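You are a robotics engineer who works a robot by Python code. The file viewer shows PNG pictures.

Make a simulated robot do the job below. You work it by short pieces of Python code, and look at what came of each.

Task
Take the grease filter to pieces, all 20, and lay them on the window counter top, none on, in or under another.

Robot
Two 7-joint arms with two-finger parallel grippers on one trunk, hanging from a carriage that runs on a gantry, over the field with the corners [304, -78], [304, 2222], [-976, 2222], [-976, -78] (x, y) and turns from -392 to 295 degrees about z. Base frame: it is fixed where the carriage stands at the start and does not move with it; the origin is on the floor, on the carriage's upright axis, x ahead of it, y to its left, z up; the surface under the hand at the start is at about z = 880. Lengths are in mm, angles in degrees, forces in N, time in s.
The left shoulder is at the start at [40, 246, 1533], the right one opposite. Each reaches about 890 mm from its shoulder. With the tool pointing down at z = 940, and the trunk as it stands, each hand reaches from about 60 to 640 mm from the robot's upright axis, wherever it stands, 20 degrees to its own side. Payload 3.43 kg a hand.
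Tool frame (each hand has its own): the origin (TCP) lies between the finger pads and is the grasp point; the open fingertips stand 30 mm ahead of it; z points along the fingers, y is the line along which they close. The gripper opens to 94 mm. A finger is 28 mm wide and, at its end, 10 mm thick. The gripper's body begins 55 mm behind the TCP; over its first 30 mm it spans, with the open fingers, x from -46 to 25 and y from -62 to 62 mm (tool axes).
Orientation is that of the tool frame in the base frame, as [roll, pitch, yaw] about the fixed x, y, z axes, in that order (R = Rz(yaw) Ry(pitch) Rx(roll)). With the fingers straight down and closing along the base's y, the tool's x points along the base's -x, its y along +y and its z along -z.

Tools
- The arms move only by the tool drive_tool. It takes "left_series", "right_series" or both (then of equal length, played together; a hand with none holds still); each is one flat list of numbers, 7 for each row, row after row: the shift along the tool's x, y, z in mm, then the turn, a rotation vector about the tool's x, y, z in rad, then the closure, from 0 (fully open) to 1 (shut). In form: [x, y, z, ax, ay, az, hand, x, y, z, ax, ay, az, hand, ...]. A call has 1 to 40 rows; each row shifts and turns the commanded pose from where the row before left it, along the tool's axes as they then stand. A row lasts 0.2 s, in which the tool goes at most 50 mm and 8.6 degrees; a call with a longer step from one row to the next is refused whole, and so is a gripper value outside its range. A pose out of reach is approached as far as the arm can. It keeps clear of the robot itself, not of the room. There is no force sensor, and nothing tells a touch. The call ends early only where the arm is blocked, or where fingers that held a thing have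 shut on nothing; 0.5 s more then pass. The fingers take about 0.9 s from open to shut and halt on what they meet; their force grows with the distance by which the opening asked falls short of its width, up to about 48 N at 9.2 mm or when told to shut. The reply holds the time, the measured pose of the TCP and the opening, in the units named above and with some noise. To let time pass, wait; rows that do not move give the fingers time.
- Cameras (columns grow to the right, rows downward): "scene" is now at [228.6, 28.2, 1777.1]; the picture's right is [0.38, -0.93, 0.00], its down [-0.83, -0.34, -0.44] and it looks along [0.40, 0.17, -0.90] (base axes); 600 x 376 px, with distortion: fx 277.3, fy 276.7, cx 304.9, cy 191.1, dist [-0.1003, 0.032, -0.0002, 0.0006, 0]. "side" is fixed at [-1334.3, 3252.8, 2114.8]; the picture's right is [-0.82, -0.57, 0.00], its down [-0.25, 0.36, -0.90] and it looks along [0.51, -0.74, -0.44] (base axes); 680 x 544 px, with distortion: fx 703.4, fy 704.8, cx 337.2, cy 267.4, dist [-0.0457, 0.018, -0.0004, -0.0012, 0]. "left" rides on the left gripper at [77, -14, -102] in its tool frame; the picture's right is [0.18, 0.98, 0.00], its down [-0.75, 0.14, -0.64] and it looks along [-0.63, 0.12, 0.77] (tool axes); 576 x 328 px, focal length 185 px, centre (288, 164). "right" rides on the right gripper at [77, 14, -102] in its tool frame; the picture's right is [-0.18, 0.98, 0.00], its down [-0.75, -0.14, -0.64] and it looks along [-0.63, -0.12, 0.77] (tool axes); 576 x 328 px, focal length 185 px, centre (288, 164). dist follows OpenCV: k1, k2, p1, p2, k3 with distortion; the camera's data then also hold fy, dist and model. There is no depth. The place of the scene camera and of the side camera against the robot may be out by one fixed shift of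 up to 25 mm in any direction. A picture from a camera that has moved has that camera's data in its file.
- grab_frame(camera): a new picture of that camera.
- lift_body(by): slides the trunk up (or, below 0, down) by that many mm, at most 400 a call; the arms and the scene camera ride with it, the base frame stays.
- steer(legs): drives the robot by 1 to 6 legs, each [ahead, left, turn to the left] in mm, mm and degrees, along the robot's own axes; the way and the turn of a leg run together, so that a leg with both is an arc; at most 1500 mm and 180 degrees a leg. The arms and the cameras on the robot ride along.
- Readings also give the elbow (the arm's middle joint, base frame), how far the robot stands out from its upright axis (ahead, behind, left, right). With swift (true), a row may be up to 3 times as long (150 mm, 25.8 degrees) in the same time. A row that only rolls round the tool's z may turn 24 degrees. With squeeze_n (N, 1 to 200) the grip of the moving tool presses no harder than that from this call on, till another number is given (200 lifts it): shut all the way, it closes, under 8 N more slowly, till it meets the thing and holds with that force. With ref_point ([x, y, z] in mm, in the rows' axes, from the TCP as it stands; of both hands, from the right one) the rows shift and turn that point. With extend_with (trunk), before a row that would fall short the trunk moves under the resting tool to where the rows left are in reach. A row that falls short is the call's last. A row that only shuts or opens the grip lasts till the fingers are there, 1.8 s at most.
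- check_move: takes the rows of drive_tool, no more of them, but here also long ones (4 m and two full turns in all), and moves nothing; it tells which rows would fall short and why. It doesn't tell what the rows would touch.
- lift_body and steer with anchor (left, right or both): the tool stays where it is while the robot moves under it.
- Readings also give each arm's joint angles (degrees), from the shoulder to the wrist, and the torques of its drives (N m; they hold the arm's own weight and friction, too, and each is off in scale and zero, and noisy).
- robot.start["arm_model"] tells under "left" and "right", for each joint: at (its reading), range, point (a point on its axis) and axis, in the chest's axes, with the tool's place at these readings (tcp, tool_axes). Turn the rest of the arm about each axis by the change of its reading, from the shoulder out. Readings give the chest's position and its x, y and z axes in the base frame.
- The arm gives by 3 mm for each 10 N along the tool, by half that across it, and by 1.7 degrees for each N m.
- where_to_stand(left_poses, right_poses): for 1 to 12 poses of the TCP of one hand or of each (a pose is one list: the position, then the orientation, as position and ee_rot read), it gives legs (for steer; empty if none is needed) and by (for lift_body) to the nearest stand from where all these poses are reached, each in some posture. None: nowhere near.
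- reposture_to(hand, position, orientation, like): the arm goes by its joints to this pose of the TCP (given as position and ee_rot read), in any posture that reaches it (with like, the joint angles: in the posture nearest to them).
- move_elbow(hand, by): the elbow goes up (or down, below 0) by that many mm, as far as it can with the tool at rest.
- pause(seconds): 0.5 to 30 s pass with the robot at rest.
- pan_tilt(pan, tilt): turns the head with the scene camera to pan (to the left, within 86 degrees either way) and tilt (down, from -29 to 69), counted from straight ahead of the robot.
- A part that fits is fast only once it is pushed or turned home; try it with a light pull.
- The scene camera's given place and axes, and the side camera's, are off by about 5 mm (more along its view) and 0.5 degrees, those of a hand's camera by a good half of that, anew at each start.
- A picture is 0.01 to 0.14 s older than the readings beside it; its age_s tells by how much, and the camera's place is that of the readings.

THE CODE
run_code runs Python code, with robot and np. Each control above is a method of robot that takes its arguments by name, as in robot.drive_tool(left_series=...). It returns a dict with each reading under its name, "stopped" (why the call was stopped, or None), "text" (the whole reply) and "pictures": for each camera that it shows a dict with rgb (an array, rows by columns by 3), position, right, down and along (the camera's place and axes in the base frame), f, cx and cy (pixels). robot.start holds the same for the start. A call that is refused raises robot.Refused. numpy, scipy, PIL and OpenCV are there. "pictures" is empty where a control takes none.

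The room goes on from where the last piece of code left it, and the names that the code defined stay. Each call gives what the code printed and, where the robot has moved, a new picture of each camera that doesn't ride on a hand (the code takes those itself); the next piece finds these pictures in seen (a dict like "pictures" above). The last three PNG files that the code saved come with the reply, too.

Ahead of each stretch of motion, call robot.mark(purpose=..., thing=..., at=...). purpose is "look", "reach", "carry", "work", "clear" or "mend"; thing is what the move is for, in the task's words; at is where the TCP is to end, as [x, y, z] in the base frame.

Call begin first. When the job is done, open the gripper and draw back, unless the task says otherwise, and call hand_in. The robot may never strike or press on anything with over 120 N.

Request:
begin()

```text
The code runs in /workdir/runs/start0.
t: 0.0
left_position: [376.4, 271.2, 1132.2]
left_ee_rot: [180.0, 0.0, -180.0]
left_finger_gap: 94.2
left_joint angles: [63.4, 56.6, -82.9, 116.0, -82.3, -19.6, 147.2]
left_joint torques: [19.27, 2.68, 8.14, 1.96, -0.05, -0.04, 0.01]
left_elbow: [230.7, 514.2, 1438.1]
right_position: [545.8, -71.4, 1172.3]
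right_ee_rot: [180.0, 0.0, -179.9]
right_finger_gap: 94.0
right_joint angles: [27.4, -9.2, -16.5, 83.9, -0.9, -112.7, 19.7]
right_joint torques: [17.07, -5.48, 0.27, 7.1, 0.11, -0.09, -0.13]
right_elbow: [220.0, -180.6, 1249.5]
trunk travel left (down, up): [-766.0, 15.0]
robot x, y, heading: [2.5, 0.1, 0.0]
stands out: [596.0, 94.0, 584.0, 312.0]
chest position: [1.3, 0.5, 1532.3]
chest axes: [[1.0, 0.0, 0.0], [0.0, 1.0, 0.0], [0.0, 0.0, 1.0]]
head pan, tilt: [22.3, 64.2]
at 0 s; pictures: scene, side
```

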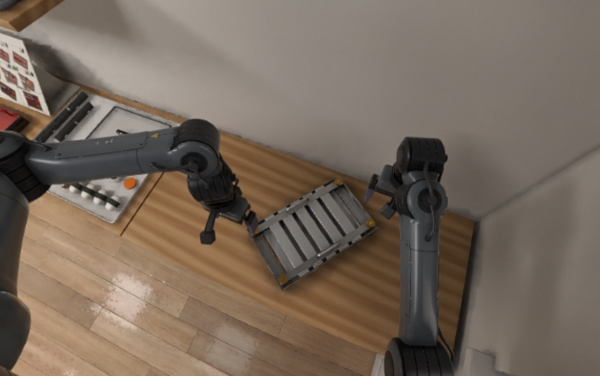

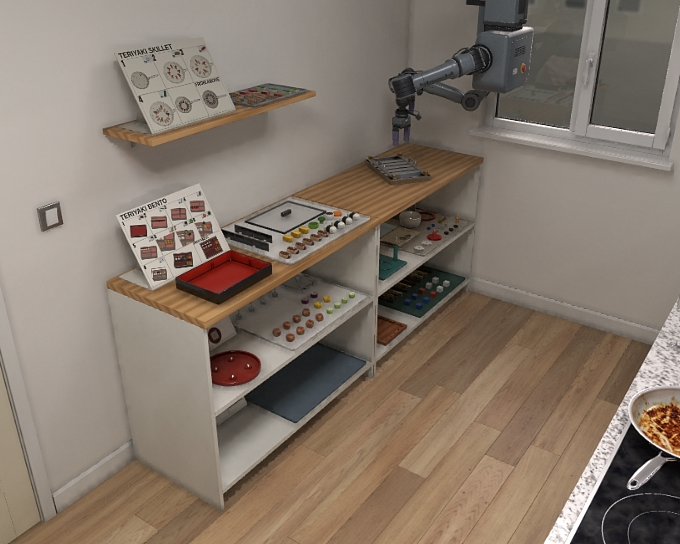

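```python
from PIL import Image
import cv2, json
def save(img,name,scale=1,crop=None):
    a=img
    if crop is not None:
        x0,y0,x1,y1=crop; a=a[y0:y1,x0:x1]
    a=cv2.resize(np.ascontiguousarray(a),None,fx=scale,fy=scale,interpolation=cv2.INTER_CUBIC)
    Image.fromarray(a.astype(np.uint8)).save(name)
print(robot.start.keys())
for k,v in robot.start['pictures'].items():
    print(k,{a:b for a,b in v.items() if a!='rgb'})
r=robot.grab_frame(camera='left'); L=r['pictures']['left']
print({a:b for a,b in L.items() if a!='rgb'})
r=robot.grab_frame(camera='right'); R=r['pictures']['right']
r=robot.grab_frame(camera='scene'); S=r['pictures']['scene']
save(L['rgb'],'l.png',2);save(R['rgb'],'r.png',2);save(S['rgb'],'s.png',6,(230,160,400,310))
print(robot.start['arm_model'])
```

```text
dict_keys(['stopped', 'text', 't', 'left_position', 'left_ee_rot', 'left_finger_gap', 'left_joint angles', 'left_joint torques', 'left_elbow', 'right_position', 'right_ee_rot', 'right_finger_gap', 'right_joint angles', 'right_joint torques', 'right_elbow', 'trunk travel left (down, up)', 'robot x, y, heading', 'stands out', 'chest position', 'chest axes', 'head pan, tilt', 'pictures', 'arm_model'])
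scene {'position': array([ 228.6,   28.2, 1777.1]), 'right': array([ 0.3799, -0.925 ,  0.    ]), 'down': array([-0.8327, -0.3419, -0.4356]), 'along': array([ 0.4029,  0.1655, -0.9001]), 'f': 277.3, 'cx': 304.9, 'cy': 191.1, 'fy': 276.7, 'dist': array([-0.1003,  0.032 , -0.0002,  0.0006,  0.    ]), 'model': 'radial', 'age_s': 0.096}
right {'position': array([ 469. ,  -55.4, 1273.2]), 'right': array([1.833e-01, 9.831e-01, 7.000e-04]), 'down': array([ 0.7532, -0.141 ,  0.6425]), 'along': array([ 0.6317, -0.1172, -0.7663]), 'f': 184.7, 'cx': 288.0, 'cy': 164.0, 'age_s': 0.103}
left {'position': array([ 298.8,  256.3, 1233.4]), 'right': array([-1.833e-01,  9.831e-01,  3.000e-04]), 'down': array([0.7545, 0.1404, 0.6411]), 'along': array([ 0.6302,  0.1177, -0.7674]), 'f': 184.7, 'cx': 288.0, 'cy': 164.0, 'age_s': 0.113}
side {'position': array([-1334.3,  3252.8,  2114.8]), 'right': array([-0.8217, -0.57  ,  0.    ]), 'down': array([-0.2503,  0.3609, -0.8984]), 'along': array([ 0.5121, -0.7382, -0.4392]), 'f': 703.4, 'cx': 337.2, 'cy': 267.4, 'fy': 704.8, 'dist': array([-0.0457,  0.018 , -0.0004, -0.0012,  0.    ]), 'model': 'radial', 'age_s': 0.109}
{'position': array([ 298.8,  256.3, 1233.4]), 'right': array([-1.833e-01,  9.831e-01,  3.000e-04]), 'down': array([0.7545, 0.1404, 0.6411]), 'along': array([ 0.6302,  0.1177, -0.7674]), 'f': 184.7, 'cx': 288.0, 'cy': 164.0, 'age_s': 0.113}
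{'left': {'at': [63.37, 56.61, -82.86, 116.0, -82.34, -19.62, 147.16], 'range': [[-66.0, 170.0], [-23.0, 147.0], [-147.0, 147.0], [2.0, 144.0], [-84.0, 84.0], [-115.0, 115.0], [-172.0, 172.0]], 'point': [[40.0, 173.2, 0.0], [40.0, 246.2, 0.0], [90.0, 331.0, -25.1], [231.6, 512.0, -91.7], [397.9, 285.4, -137.8], [375.8, 271.2, -211.4], [375.8, 271.2, -266.4]], 'axis': [[0.0, -1.0, 0.0], [0.4482, 0.0, 0.8939], [-0.492, -0.8349, 0.2467], [-0.3519, -0.0684, -0.9335], [-0.7913, -0.511, 0.3358], [-0.5425, 0.8401, 0.0001], [0.0001, -0.0001, 1.0]], 'slides': [False, False, False, False, False, False, False], 'tcp': [375.8, 271.2, -401.4], 'tool_axes': [[-1.0, -0.0003, 0.0001], [-0.0003, 1.0, 0.0001], [-0.0001, 0.0001, -1.0]]}, 'right': {'at': [27.42, -9.24, -16.5, 83.93, -0.87, -112.74, 19.66], 'range': [[-66.0, 170.0], [-23.0, 147.0], [-147.0, 147.0], [2.0, 144.0], [-84.0, 84.0], [-115.0, 115.0], [-172.0, 172.0]], 'point': [[40.0, -173.2, 0.0], [40.0, -246.2, 0.0], [86.2, -229.9, -89.0], [220.0, -183.0, -281.7], [478.6, -95.2, -201.1], [546.5, -71.0, -170.9], [546.5, -71.0, -225.9]], 'axis': [[0.0, -1.0, 0.0], [-0.8876, 0.0, -0.4606], [0.4546, 0.1607, -0.8761], [0.3231, -0.9464, -0.0059], [0.3642, 0.1301, -0.9222], [0.3363, -0.9418, 0.0], [0.0001, 0.0001, -1.0]], 'slides': [False, False, False, False, False, False, False], 'tcp': [546.5, -70.9, -360.9], 'tool_axes': [[-1.0, 0.0001, -0.0001], [0.0001, 1.0, 0.0001], [0.0001, 0.0001, -1.0]]}}
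at 0 s; pictures: l.png, r.png, s.png
```

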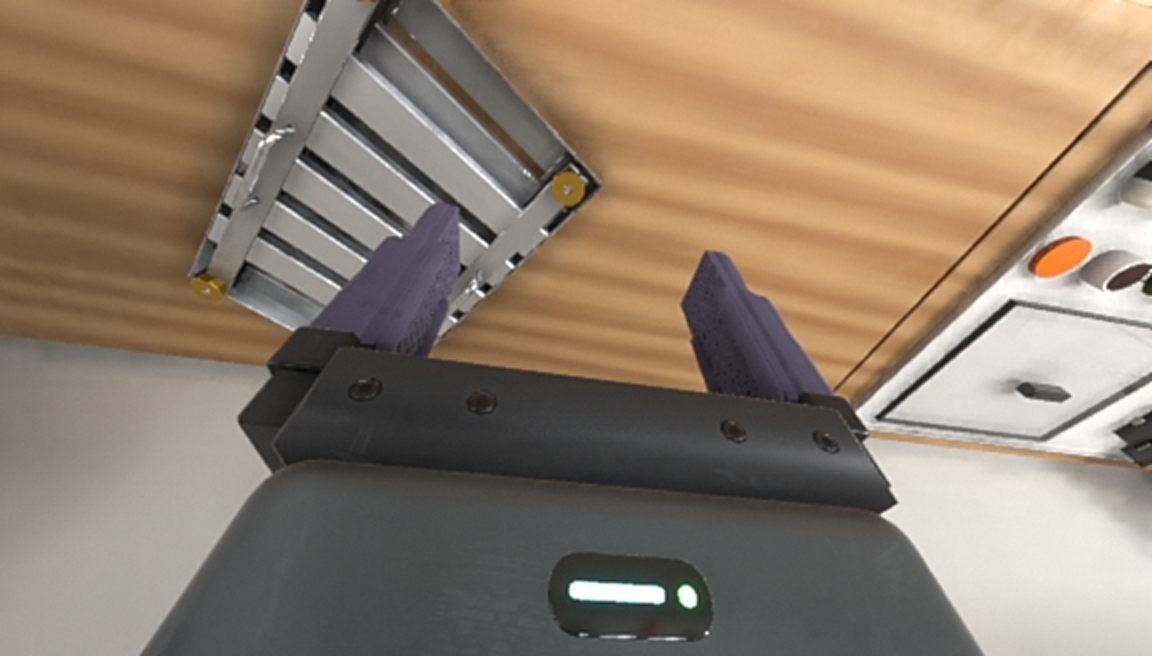

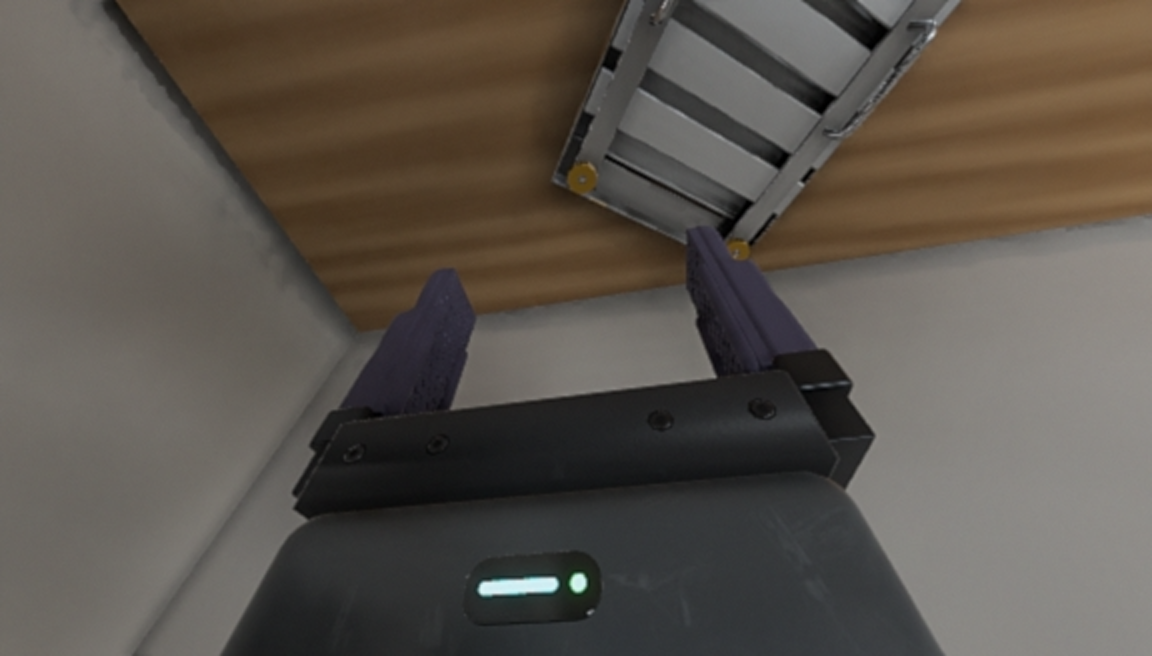

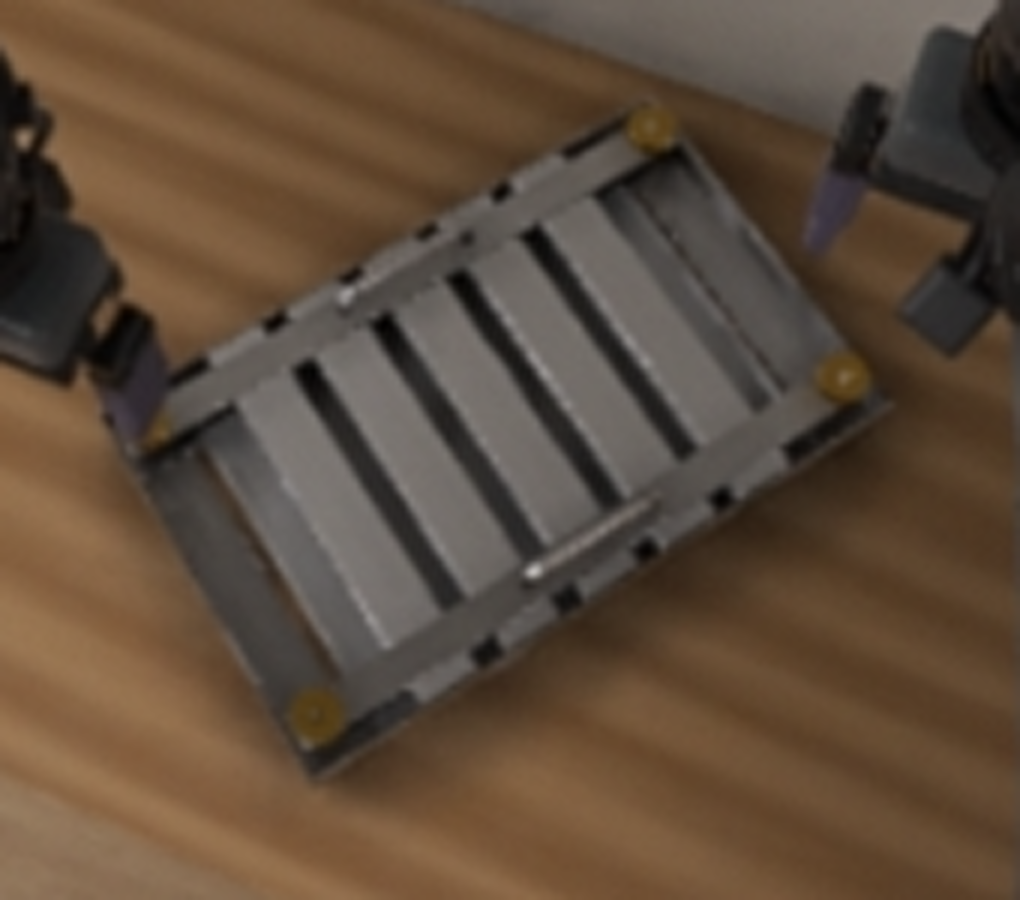

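```python
def grab(cam,n=1):
    ps=[robot.grab_frame(camera=cam)['pictures'][cam] for _ in range(n)]
    p=dict(ps[-1]); p['rgb']=np.mean([q['rgb'].astype(float) for q in ps],0).round().astype(np.uint8)
    for k in ['position','right','down','along']: p[k]=np.mean([q[k] for q in ps],0)
    return p
def KD(c):
    K=np.array([[c['f'],0,c['cx']],[0,c.get('fy',c['f']),c['cy']],[0,0,1.]])
    return K,np.array(c.get('dist',np.zeros(5)),float)
def ray(c,u,v):
    K,D=KD(c)
    p=cv2.undistortPointsIter(np.array([[[u,v]]],float),K,D,None,None,(3,50,1e-9))[0,0]
    d=p[0]*np.array(c['right'])+p[1]*np.array(c['down'])+np.array(c['along'])
    return np.array(c['position'],float),d/np.linalg.norm(d)
def onz(c,u,v,z):
    o,d=ray(c,u,v); return o+d*(z-o[2])/d[2]
def proj(c,P):
    P=np.atleast_2d(np.array(P,float))-c['position']
    X=np.stack([P@c['right'],P@c['down'],P@c['along']],1)
    K,D=KD(c)
    x=X[:,0]/X[:,2];y=X[:,1]/X[:,2];r2=x*x+y*y
    k=1+D[0]*r2+D[1]*r2*r2+D[4]*r2**3
    xd=x*k+2*D[2]*x*y+D[3]*(r2+2*x*x); yd=y*k+D[2]*(r2+2*y*y)+2*D[3]*x*y
    uv=np.stack([K[0,0]*xd+K[0,2],K[1,1]*yd+K[1,2]],1)
    uv[X[:,2]<=1]=-1e4
    return uv
def tri(obs):
    A=np.zeros((3,3));b=np.zeros(3);rs=[]
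    for c,u,v in obs:
        o,d=ray(c,u,v);M=np.eye(3)-np.outer(d,d);A+=M;b+=M@o;rs.append((o,M))
    P=np.linalg.solve(A,b)
    return P.round(1),[round(float(np.linalg.norm(M@(P-o))),1) for o,M in rs]
def ortho(c,z,x0,x1,y0,y1,s=2,grid=50):
    # up = +x, left=+y
    xs=np.arange(x1,x0,-1/s);ys=np.arange(y1,y0,-1/s)
    X,Y=np.meshgrid(xs,ys,indexing='ij')
    uv=proj(c,np.stack([X.ravel(),Y.ravel(),np.full(X.size,z)],1)).astype(np.float32)
    im=cv2.remap(np.ascontiguousarray(c['rgb']),uv[:,0].reshape(X.shape),uv[:,1].reshape(X.shape),cv2.INTER_CUBIC)
    if grid:
        ov=im.copy()
        for x in range(int(np.ceil(x0/grid))*grid,int(x1),grid):
            r_=int((x1-x)*s);cv2.line(ov,(0,r_),(im.shape[1],r_),(0,255,255),1)
        for y in range(int(np.ceil(y0/grid))*grid,int(y1),grid):
            c_=int((y1-y)*s);cv2.line(ov,(c_,0),(c_,im.shape[0]),(0,255,255),1)
        im=cv2.addWeighted(im,.75,ov,.25,0)
        for x in range(int(np.ceil(x0/grid))*grid,int(x1),grid):
            cv2.putText(im,str(x),(2,int((x1-x)*s)-2),0,.4,(255,255,0),1)
        for y in range(int(np.ceil(y0/grid))*grid,int(y1),grid):
            cv2.putText(im,str(y),(int((y1-y)*s)+2,12),0,.4,(255,255,0),1)
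    return im
S0=grab('scene',8);L0=grab('left',8);R0=grab('right',8);D0=grab('side',8)
save(D0['rgb'],'d.png',9,(350,130,470,200))
save(ortho(S0,880,150,750,-450,800,1.1),'o.png')
save(L0['rgb'],'l.png',5,(80,0,320,180))
```

```text
at 0 s; pictures: d.png, o.png, l.png
```

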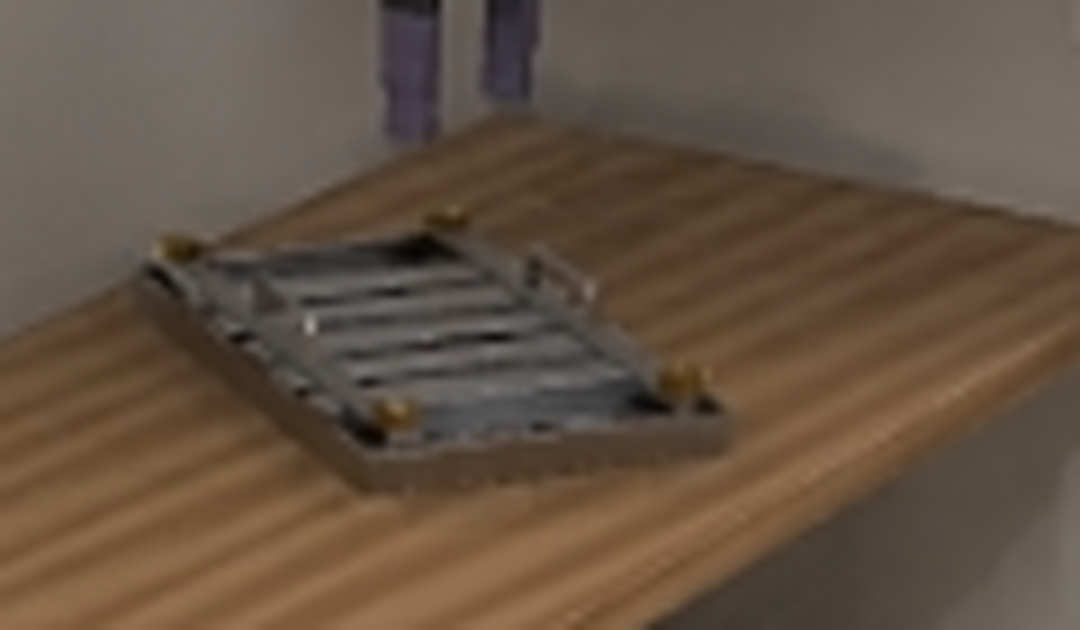

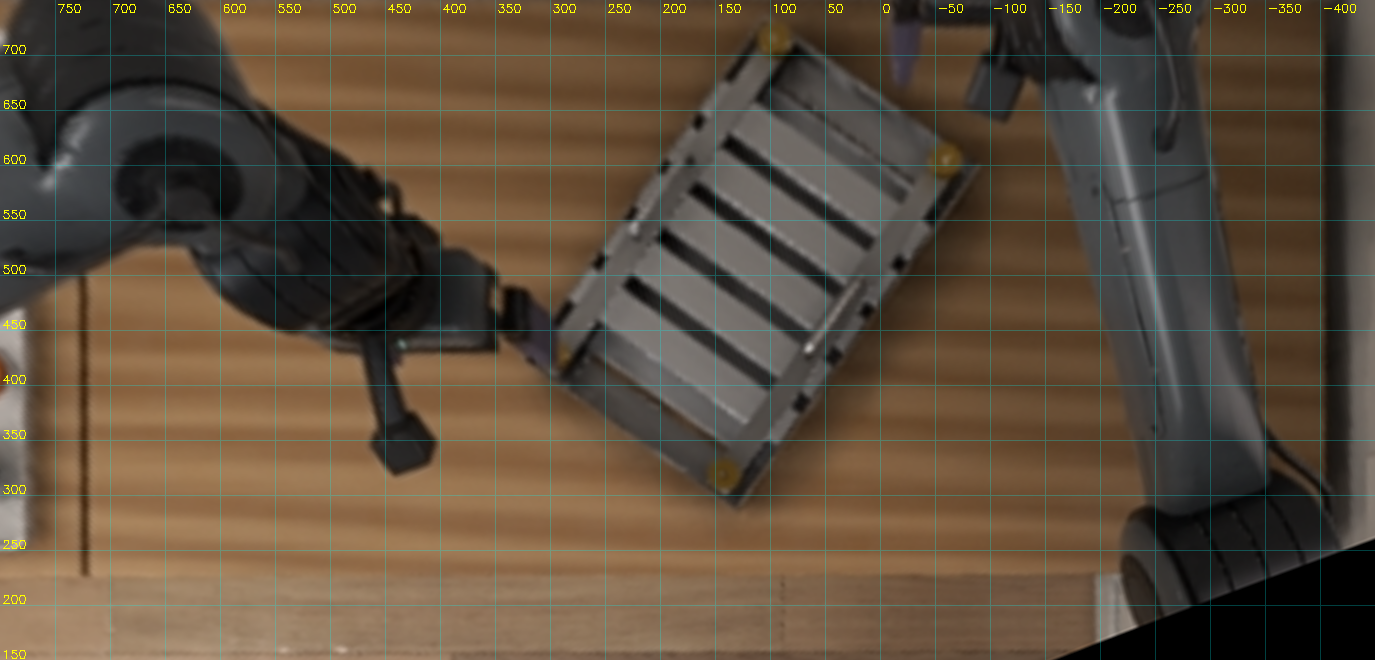

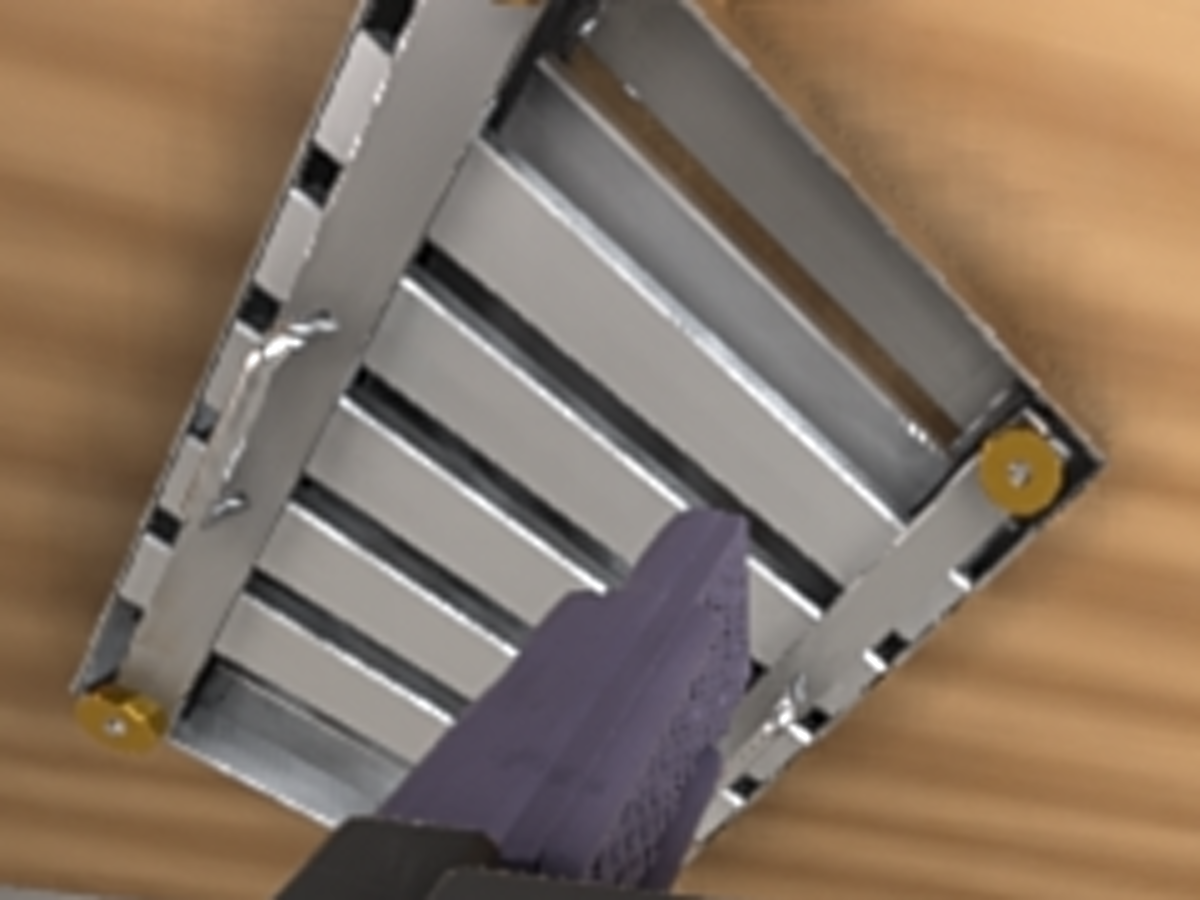

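```python
def sc(u,v): return (230+u/6-.42,160+v/6-.42)
def lc(u,v): return (80+u/5-.4,v/5-.4)
def dc(u,v): return (350+u/9-.45,130+v/9-.45)
print('C',tri([(L0,*lc(115,725)),(R0,583/2-.25,179/2-.25)]),tri([(L0,*lc(115,725)),(R0,583/2-.25,179/2-.25),(S0,*sc(845,377))]))
print('D',tri([(R0,738/2-.25,252/2-.25),(S0,*sc(653,127))]))
print('A',tri([(L0,*lc(1020,474)),(D0,*dc(395,408))]))
print('B',tri([(S0,*sc(317,714)),(D0,*dc(683,375))]))
for z in (920,925,930):
    print(z,onz(L0,*lc(1020,474),z).round(1),onz(S0,*sc(317,714),z).round(1),onz(S0,*sc(845,377),z).round(1),onz(S0,*sc(653,127),z).round(1))
save(R0['rgb'],'r.png',5,(260,0,500,150))
save(ortho(S0,880,150,850,-500,800,1.0),'o.png')
save(np.hstack([ortho(L0,915,280,740,-100,320,1.8),ortho(R0,915,280,740,-100,320,1.8)]),'o2.png')
```

```text
C (array([577.6, -72.1, 922.2]), [4.6, 4.6]) (array([577.6, -64.6, 928.5]), [9.7, 5.5, 11.5])
D (array([717.5,  96.3, 874.1]), [1.5, 1.5])
A (array([390.4, 266.3, 961.5]), [2.8, 2.8])
B (array([296.6, 124.8, 962.8]), [16.1, 16.1])
920 [407.6 269.2 920. ] [315.7 137.1 920. ] [588.1 -56.1 920. ] [694.2  92.6 920. ]
925 [405.9 268.9 925. ] [315.2 136.5 925. ] [586.  -55.6 925. ] [691.5  92.2 925. ]
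930 [404.1 268.7 930. ] [314.7 135.9 930. ] [583.9 -55.1 930. ] [688.8  91.8 930. ]
at 0 s; pictures: r.png, o.png, o2.png
```

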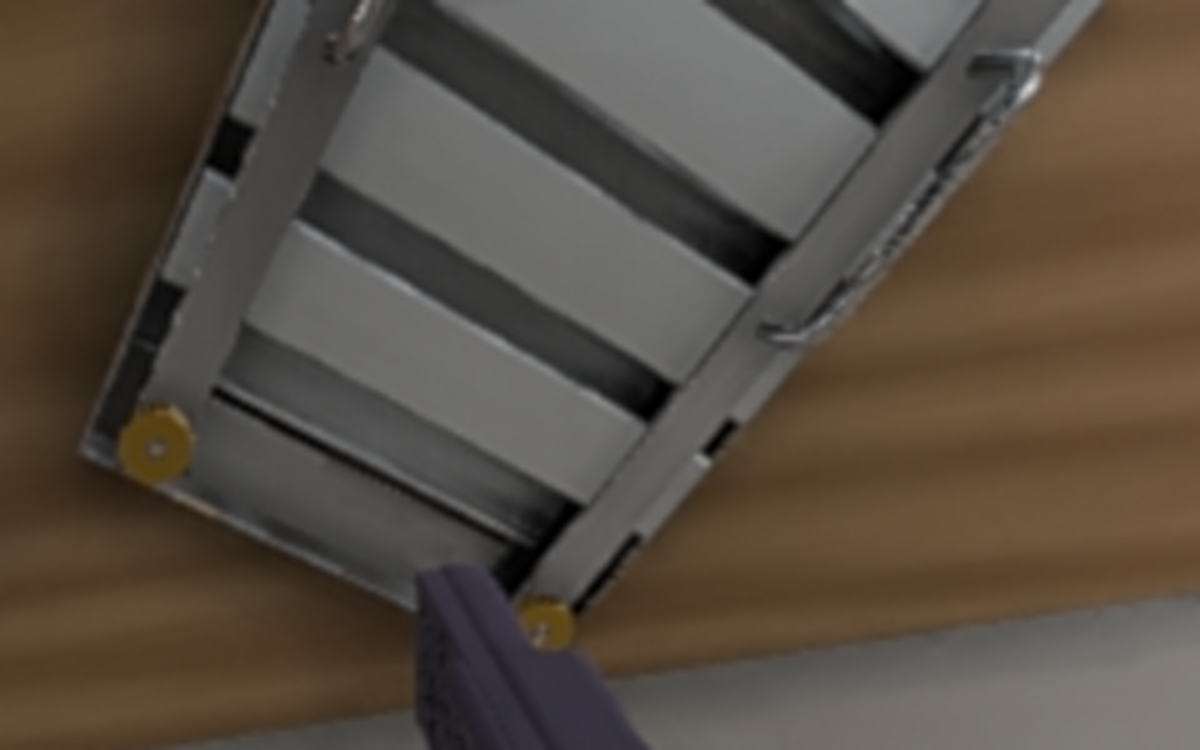

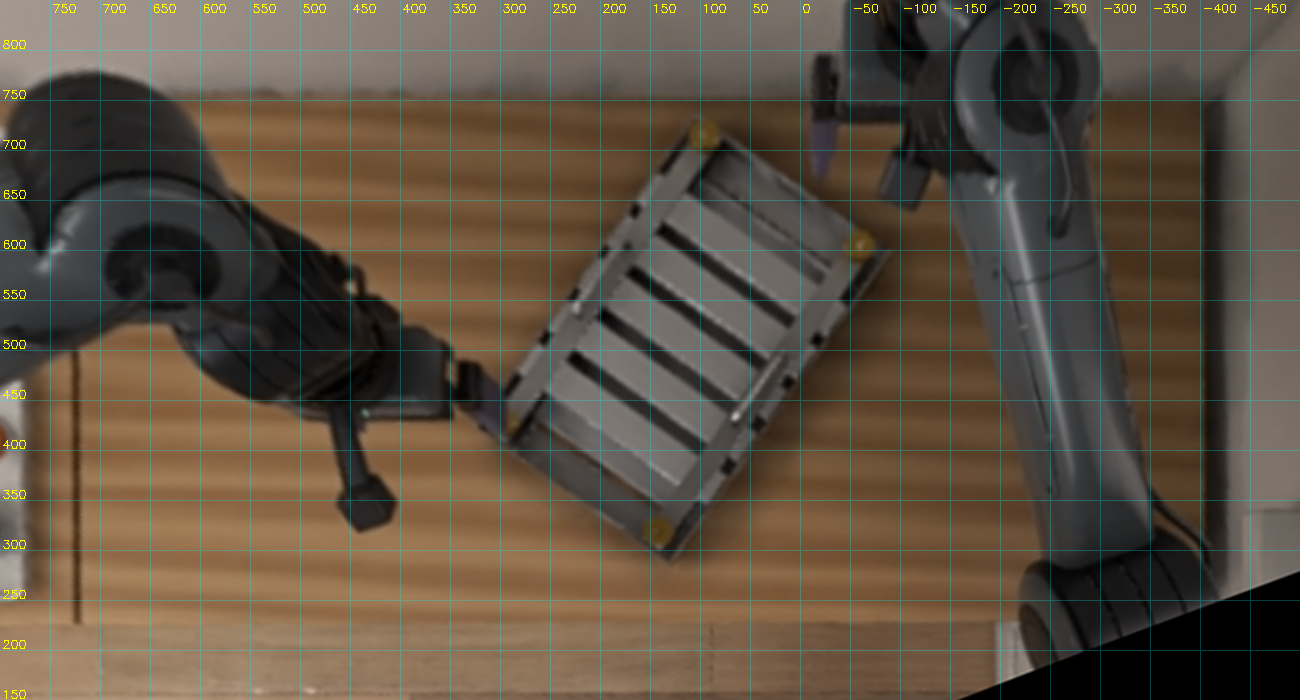

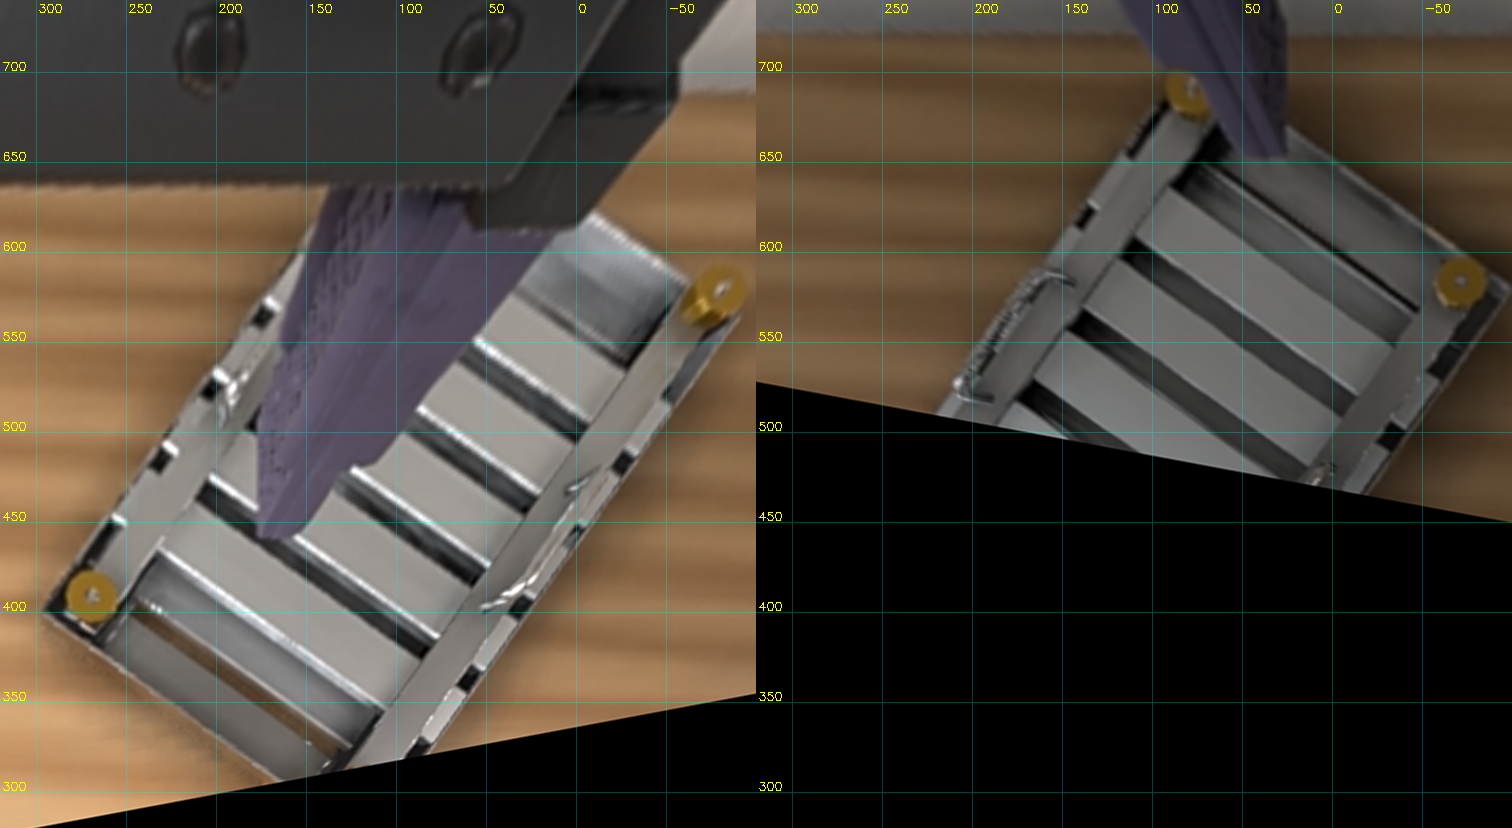

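```python
for i in range(3):
    r=robot.grab_frame(camera='right'); print(r['text'][:700]); print(r['pictures']['right']['position'], list(r.keys()))
from scipy.spatial.transform import Rotation as Rot, Slerp
AM=robot.start['arm_model']
def fk(h,q):
    m=AM[h];R=np.eye(3);t=np.zeros(3);pts=[]
    for i in range(7):
        a=np.array(m['axis'][i]);a=a/np.linalg.norm(a);p=np.array(m['point'][i])
        pts.append(R@p+t)
        Ri=Rot.from_rotvec(a*np.radians(q[i]-m['at'][i])).as_matrix()
        t=t+R@(p-Ri@p);R=R@Ri
    return R@np.array(m['tcp'])+t,R@np.array(m['tool_axes']).T,pts
print(robot.check_move(left_series=[-30,0,150,0,0,1.5,0.4, 0,0,0,0,0,1.5,.4,0,0,0,0,0,1.5,.4,0,0,0,0,0,1.5,.4]))
print(robot.check_move(right_series=[-35,0,225,0,0,1.5,0.4, 0,0,0,0,0,1.5,.4,0,0,0,0,0,.5,.4]))
```

```text
taken
[ 469.   -55.4 1273.2] ['stopped', 'text', 'taken', 'pictures']
taken
[ 469.   -55.4 1273.2] ['stopped', 'text', 'taken', 'pictures']
taken
[ 469.   -55.4 1273.2] ['stopped', 'text', 'taken', 'pictures']
{'stopped': None, 'text': 'left hand would fall short: row 4 (row 4: joint 3, 7 at its end (1 is at the shoulder); short by 2.0 mm and 19.0 degrees; another posture of the arm reaches the last pose; with extend_with the robot looks for a place from which the rows are in reach)', 'left hand would fall short': 'row 4 (row 4: joint 3, 7 at its end (1 is at the shoulder); short by 2.0 mm and 19.0 degrees; another posture of the arm reaches the last pose; with extend_with the robot looks for a place from which the rows are in reach)', 'pictures': {}}
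{'stopped': None, 'text': 'right hand would fall short: row 3 (row 3: joint 7 at its end (1 is at the shoulder); short by 1.0 mm and 11.0 degrees; another posture of the arm reaches the last pose; with extend_with the robot looks for a place from which the rows are in reach)', 'right hand would fall short': 'row 3 (row 3: joint 7 at its end (1 is at the shoulder); short by 1.0 mm and 11.0 degrees; another posture of the arm reaches the last pose; with extend_with the robot looks for a place from which the rows are in reach)', 'pictures': {}}
at 0 s; pictures: scene, side
```

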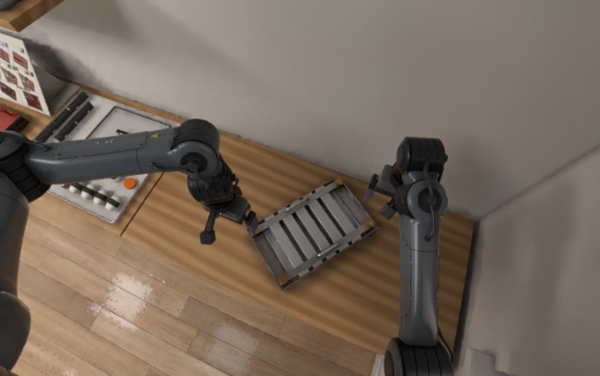

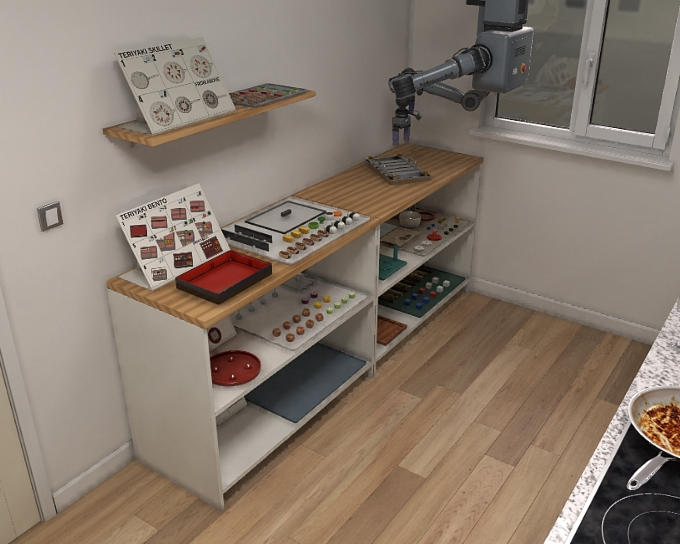

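```python
from scipy.optimize import least_squares
RD=np.diag([-1.,1,-1])
def Rz(a): return Rot.from_euler('z',a,degrees=True).as_matrix()
def RH(psi): return Rz(psi)@RD
def ik(h,p,R,q0,chest,fix=None):
    rg=np.array(AM[h]['range'])
    def f(q):
        P,Rr,_=fk(h,q)
        e=[*(P+chest-p),*(300*Rot.from_matrix(Rr@R.T).as_rotvec())]
        if fix: e.append(q[fix[0]]-fix[1])
        return np.r_[e,0.002*(q-q0)]
    s=least_squares(f,np.clip(q0,rg[:,0]+.1,rg[:,1]-.1),bounds=(rg[:,0],rg[:,1]))
    return s.x,np.linalg.norm(s.fun[:6])
ch=np.array([1.3,.5,1532.3])
for h,p in [('left',(407,269,945)),('left',(520,240,945)),('left',(340,240,945)),('right',(580,-70,945)),('right',(340,-100,945)),('right',(520,-100,945))]:
    print(h,p)
    for j2 in (-15,0,15,30,45):
        q,e=ik(h,np.array(p),RH(0),np.array([27,j2,-16-j2,84,0,-90,0.]),ch,(1,j2))
        print('  ',q.round(0),round(e,1),(fk(h,q)[2][3]+ch).round(0))
```

```text
left (407, 269, 945)
   [  8. -15.  11.  80.  73. -73. -82.] 0.0 [ 118.  165. 1211.]
   [ -4.  -0.   4.  90.  -4. -86.  -0.] 0.0 [  50.  249. 1192.]
   [  6.  15.  -3.  80. -73. -74.  73.] 0.0 [ 106.  333. 1210.]
   [ 15.  30. -28.  79. -74. -55.  95.] 0.0 [ 146.  403. 1249.]
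   [ 48.  43. -87.  84. -58. -26. 122.] 0.3 [ 240.  457. 1353.]
left (520, 240, 945)
   [ 27. -15.  16.  54.  60. -66. -66.] 0.0 [ 219.  168. 1253.]
   [ 16.  -0.  -1.  66.  -1. -82.   2.] 0.0 [ 167.  246. 1216.]
   [ 29.  15. -20.  53. -61. -64.  70.] 0.0 [ 225.  324. 1257.]
   [ 55.  26. -86.  54. -61. -17. 112.] 1.2 [ 303.  367. 1351.]
   [ 55.  27. -86.  56. -60. -18. 113.] 5.1 [ 301.  373. 1352.]
left (340, 240, 945)
   [ -5. -15.   2.  92.  76. -75. -79.] 0.0 [  45.  160. 1203.]
   [-15.   0.  -2. 100.   8. -85.  -5.] 0.0 [ -17.  245. 1197.]
   [ -4.  15.  -5.  92. -76. -75.  82.] 0.0 [  49.  332. 1203.]
   [  5.  30. -26.  92. -76. -60. 101.] 0.0 [  93.  404. 1235.]
   [ 31.  45. -70.  95. -63. -40. 122.] 0.0 [ 184.  465. 1314.]
right (580, -70, 945)
   [ 39. -15.  -8.  27.  17. -67.   1.] 0.0 [ 270. -154. 1298.]
   [ 45.  -7. -26.  22. -30. -62.  51.] 2.3 [ 296. -192. 1313.]
   [ 44.  -5. -29.  24. -35. -61.  57.] 6.5 [ 295. -199. 1311.]
   [ 44.  -4. -32.  26. -39. -60.  62.] 10.5 [ 295. -205. 1310.]
   [ 44.  -3. -34.  27. -43. -58.  67.] 14.6 [ 296. -211. 1309.]
right (340, -100, 945)
   [ -6. -15. -21.  86.  76. -74. -55.] 0.0 [  39. -147. 1207.]
   [ -7.   0. -31.  92.  44. -85. -13.] 0.0 [  25. -230. 1193.]
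   [ 11.  15. -36.  86. -77. -71. 111.] 0.0 [ 127. -315. 1211.]
   [ 41.  26. -85.  88. -67. -42. 141.] 0.9 [ 254. -368. 1296.]
   [ 41.  27. -85.  89. -67. -41. 141.] 4.1 [ 252. -372. 1297.]
right (520, -100, 945)
   [ 22. -15. -10.  53.  41. -75. -25.] 0.0 [ 194. -153. 1243.]
   [ 26.  -0. -20.  54. -37. -76.  55.] 0.0 [ 215. -235. 1240.]
   [ 52.   9. -78.  44. -64. -28. 114.] 2.1 [ 314. -267. 1330.]
   [ 53.  10. -80.  46. -63. -27. 116.] 6.5 [ 314. -276. 1331.]
   [ 53.  12. -81.  49. -63. -26. 118.] 10.5 [ 314. -283. 1332.]
at 0 s; pictures: none, as the robot has not moved
```

```python
def brief(r):
    print('t',r.get('t'),'stopped',r['stopped'])
    for h in ('left','right'):
        print(' ',h,r[h+'_position'],r[h+'_ee_rot'],'gap',r[h+'_finger_gap'],'q',np.round(r[h+'_joint angles']).astype(int).tolist())
robot.mark(purpose='reach',thing='grease filter thumb nuts',at=[407,269,945])
r=robot.steer(legs=[[75,130,0]]); print(r['text']); last=r
S1=grab('scene',6);L1=grab('left',6);R1=grab('right',6)
save(L1['rgb'],'l.png',2);save(R1['rgb'],'r.png',2)
```

```text
t: 1.6
left_position: [451.1, 401.0, 1132.4]
left_ee_rot: [180.0, 0.0, -179.9]
left_finger_gap: 94.2
left_joint angles: [63.4, 56.6, -82.9, 116.0, -82.3, -19.6, 147.2]
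left_joint torques: [19.84, 2.34, 7.92, 1.75, -0.1, -0.08, 0.01]
left_elbow: [306.1, 643.3, 1437.5]
right_position: [623.0, 61.6, 1171.4]
right_ee_rot: [180.0, 0.0, -179.8]
right_finger_gap: 94.0
right_joint angles: [27.4, -9.2, -16.5, 83.9, -0.9, -112.8, 19.7]
right_joint torques: [16.67, -5.54, 0.14, 6.83, 0.12, 0.0, -0.11]
right_elbow: [294.2, -53.0, 1251.3]
trunk travel left (down, up): [-766.0, 15.0]
robot x, y, heading: [78.9, 125.3, 0.1]
stands out: [596.0, 94.0, 584.0, 312.0]
chest position: [76.3, 129.5, 1533.4]
chest axes: [[1.0, 0.002, 0.0], [-0.002, 1.0, 0.0001], [0.0, -0.0001, 1.0]]
head pan, tilt: [22.3, 64.2]
at 2 s; pictures: scene, side, l.png, r.png
```

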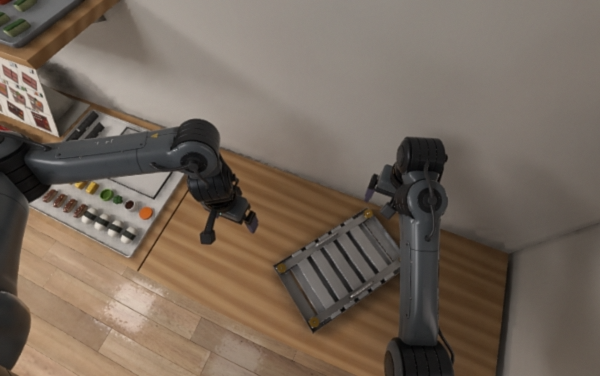

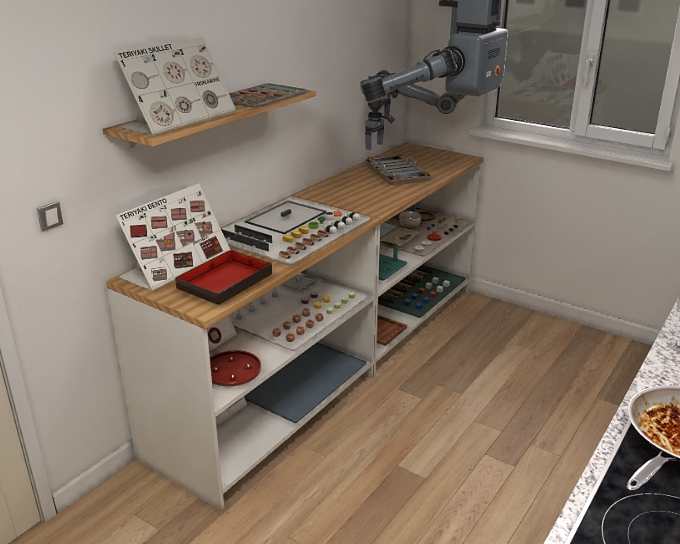

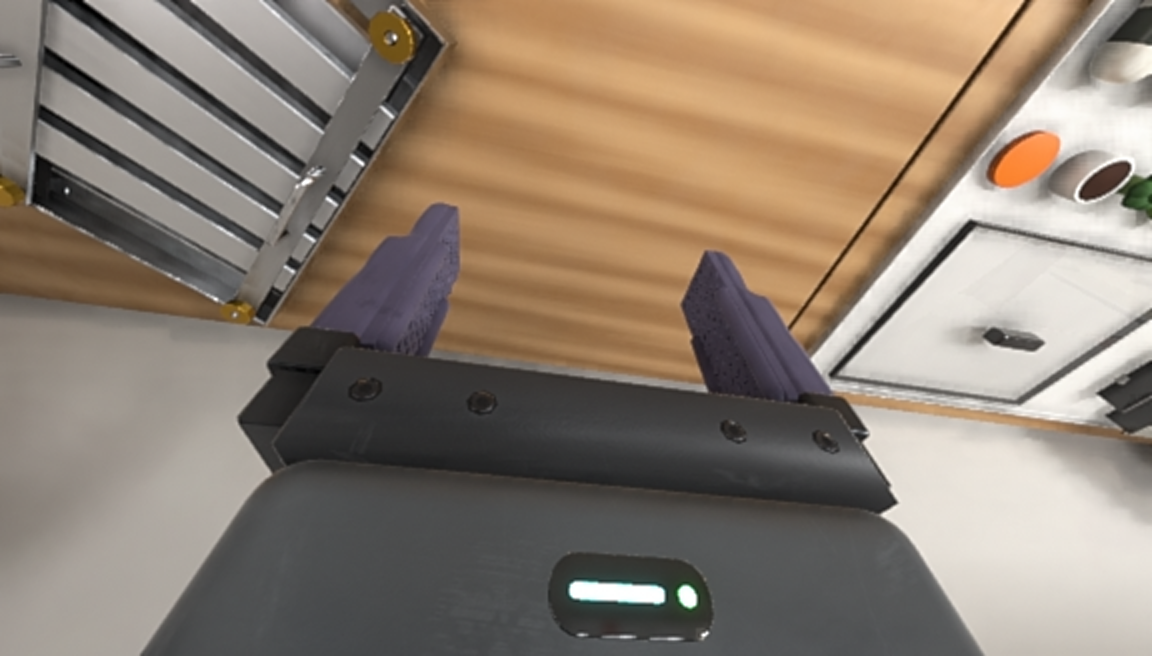

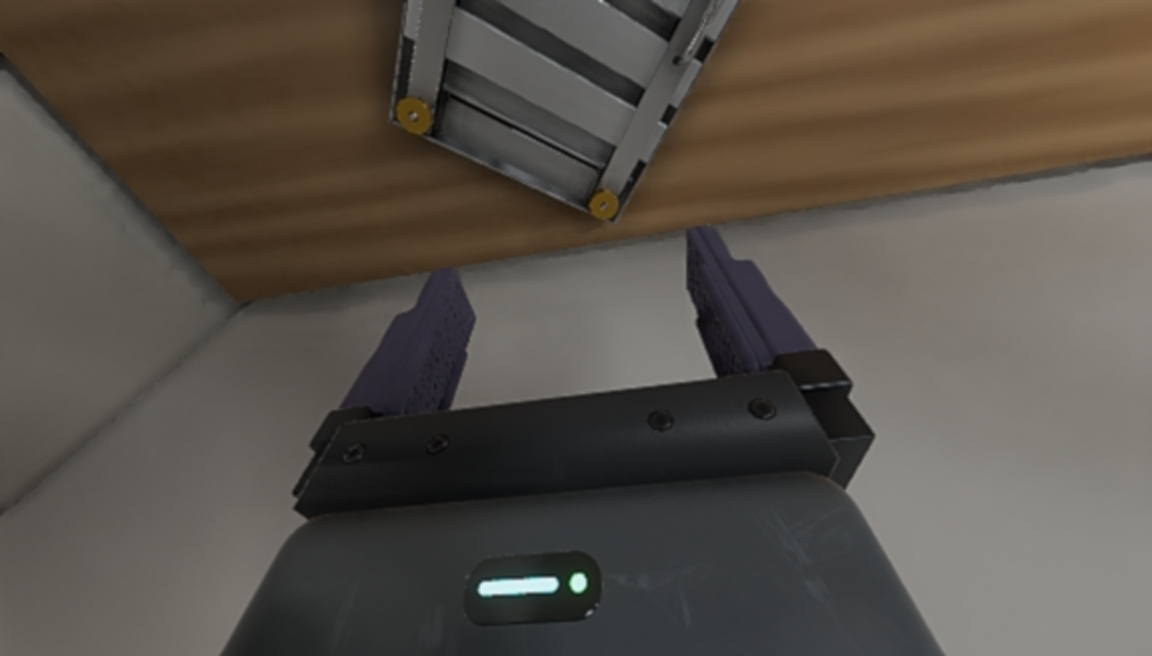

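```python
def zoom(c,u,v,w=14,s=12,marks=None):
    M=np.array([[s,0,-(u-w)*s],[0,s,-(v-w)*s]],float)
    im=cv2.warpAffine(np.ascontiguousarray(c['rgb']),M,(2*w*s,2*w*s),flags=cv2.INTER_CUBIC)
    cv2.drawMarker(im,(w*s,w*s),(255,0,0),cv2.MARKER_CROSS,8,1)
    if marks is not None:
        for a,b in marks: cv2.circle(im,(int(round((a-u+w)*s)),int(round((b-v+w)*s))),1,(0,255,0),-1)
    return im
obs0={'A':[(L0,283.6,94.4),(L1,195.3,19.3)],'C':[(L0,102.6,144.6),(R0,291.2,89.3),(R1,206.3,58)],'D':[(R0,368,126),(R1,301.5,103),(L1,117.5,157)]}
ims=[zoom(*o) for k in obs0 for o in obs0[k]]
save(np.vstack([np.hstack(ims[:4]),np.hstack(ims[4:])]),'z.png')
for k in obs0: print(k,tri(obs0[k]))
print(tri(obs0['C'][1:]),tri(obs0['D'][:2]))
def pose(r,h): return np.array(r[h+'_position'],float),Rot.from_euler('xyz',r[h+'_ee_rot'],degrees=True).as_matrix()
for h,c,rr in (('left',L1,last),('left',L0,robot.start),('right',R1,last),('right',R0,robot.start)):
    p,Rm=pose(rr,h); print(h,(Rm.T@(c['position']-p)).round(2),[(Rm.T@c[k]).round(4) for k in ('right','down','along')])
ims=[]
for h,c in (('left',L1),('right',R1)):
    p,Rm=pose(last,h)
    for sg in (-1,1):
        pts=[p+Rm@np.array([x,sg*y,z]) for x in np.linspace(-14,14,8) for y,z in ((47,30),(57,30),(47,0))]
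        uv=proj(c,pts); ims.append(zoom(c,*uv.mean(0),w=45,s=6,marks=uv))
save(np.vstack([np.hstack(ims[:2]),np.hstack(ims[2:])]),'f.png')
```

```text
A (array([407.2, 269. , 921.8]), [0.2, 0.2])
C (array([580.5, -73.3, 919.6]), [5.9, 3.8, 2.7])
D (array([685.7,  74.9, 921.2]), [2.1, 3.3, 4.5])
(array([581.9, -70.5, 925. ]), [0.9, 0.9]) (array([686.5,  75.2, 924.4]), [1.5, 1.5])
left [  76.62  -13.47 -101.5 ] [array([ 0.1855,  0.9826, -0.0022]), array([-0.7538,  0.1409, -0.6418]), array([-0.6304,  0.1207,  0.7668])]
left [  77.6  -14.9 -101.2] [array([ 1.833e-01,  9.831e-01, -3.000e-04]), array([-0.7545,  0.1404, -0.6411]), array([-0.6302,  0.1177,  0.7674])]
right [  76.65   13.77 -102.8 ] [array([-0.1869,  0.9824,  0.0021]), array([-0.7529, -0.1419, -0.6427]), array([-0.6311, -0.1217,  0.7661])]
right [  76.77   16.13 -100.9 ] [array([-1.850e-01,  9.828e-01, -7.000e-04]), array([-0.753 , -0.1423, -0.6425]), array([-0.6315, -0.1183,  0.7663])]
at 2 s; pictures: z.png, f.png
```

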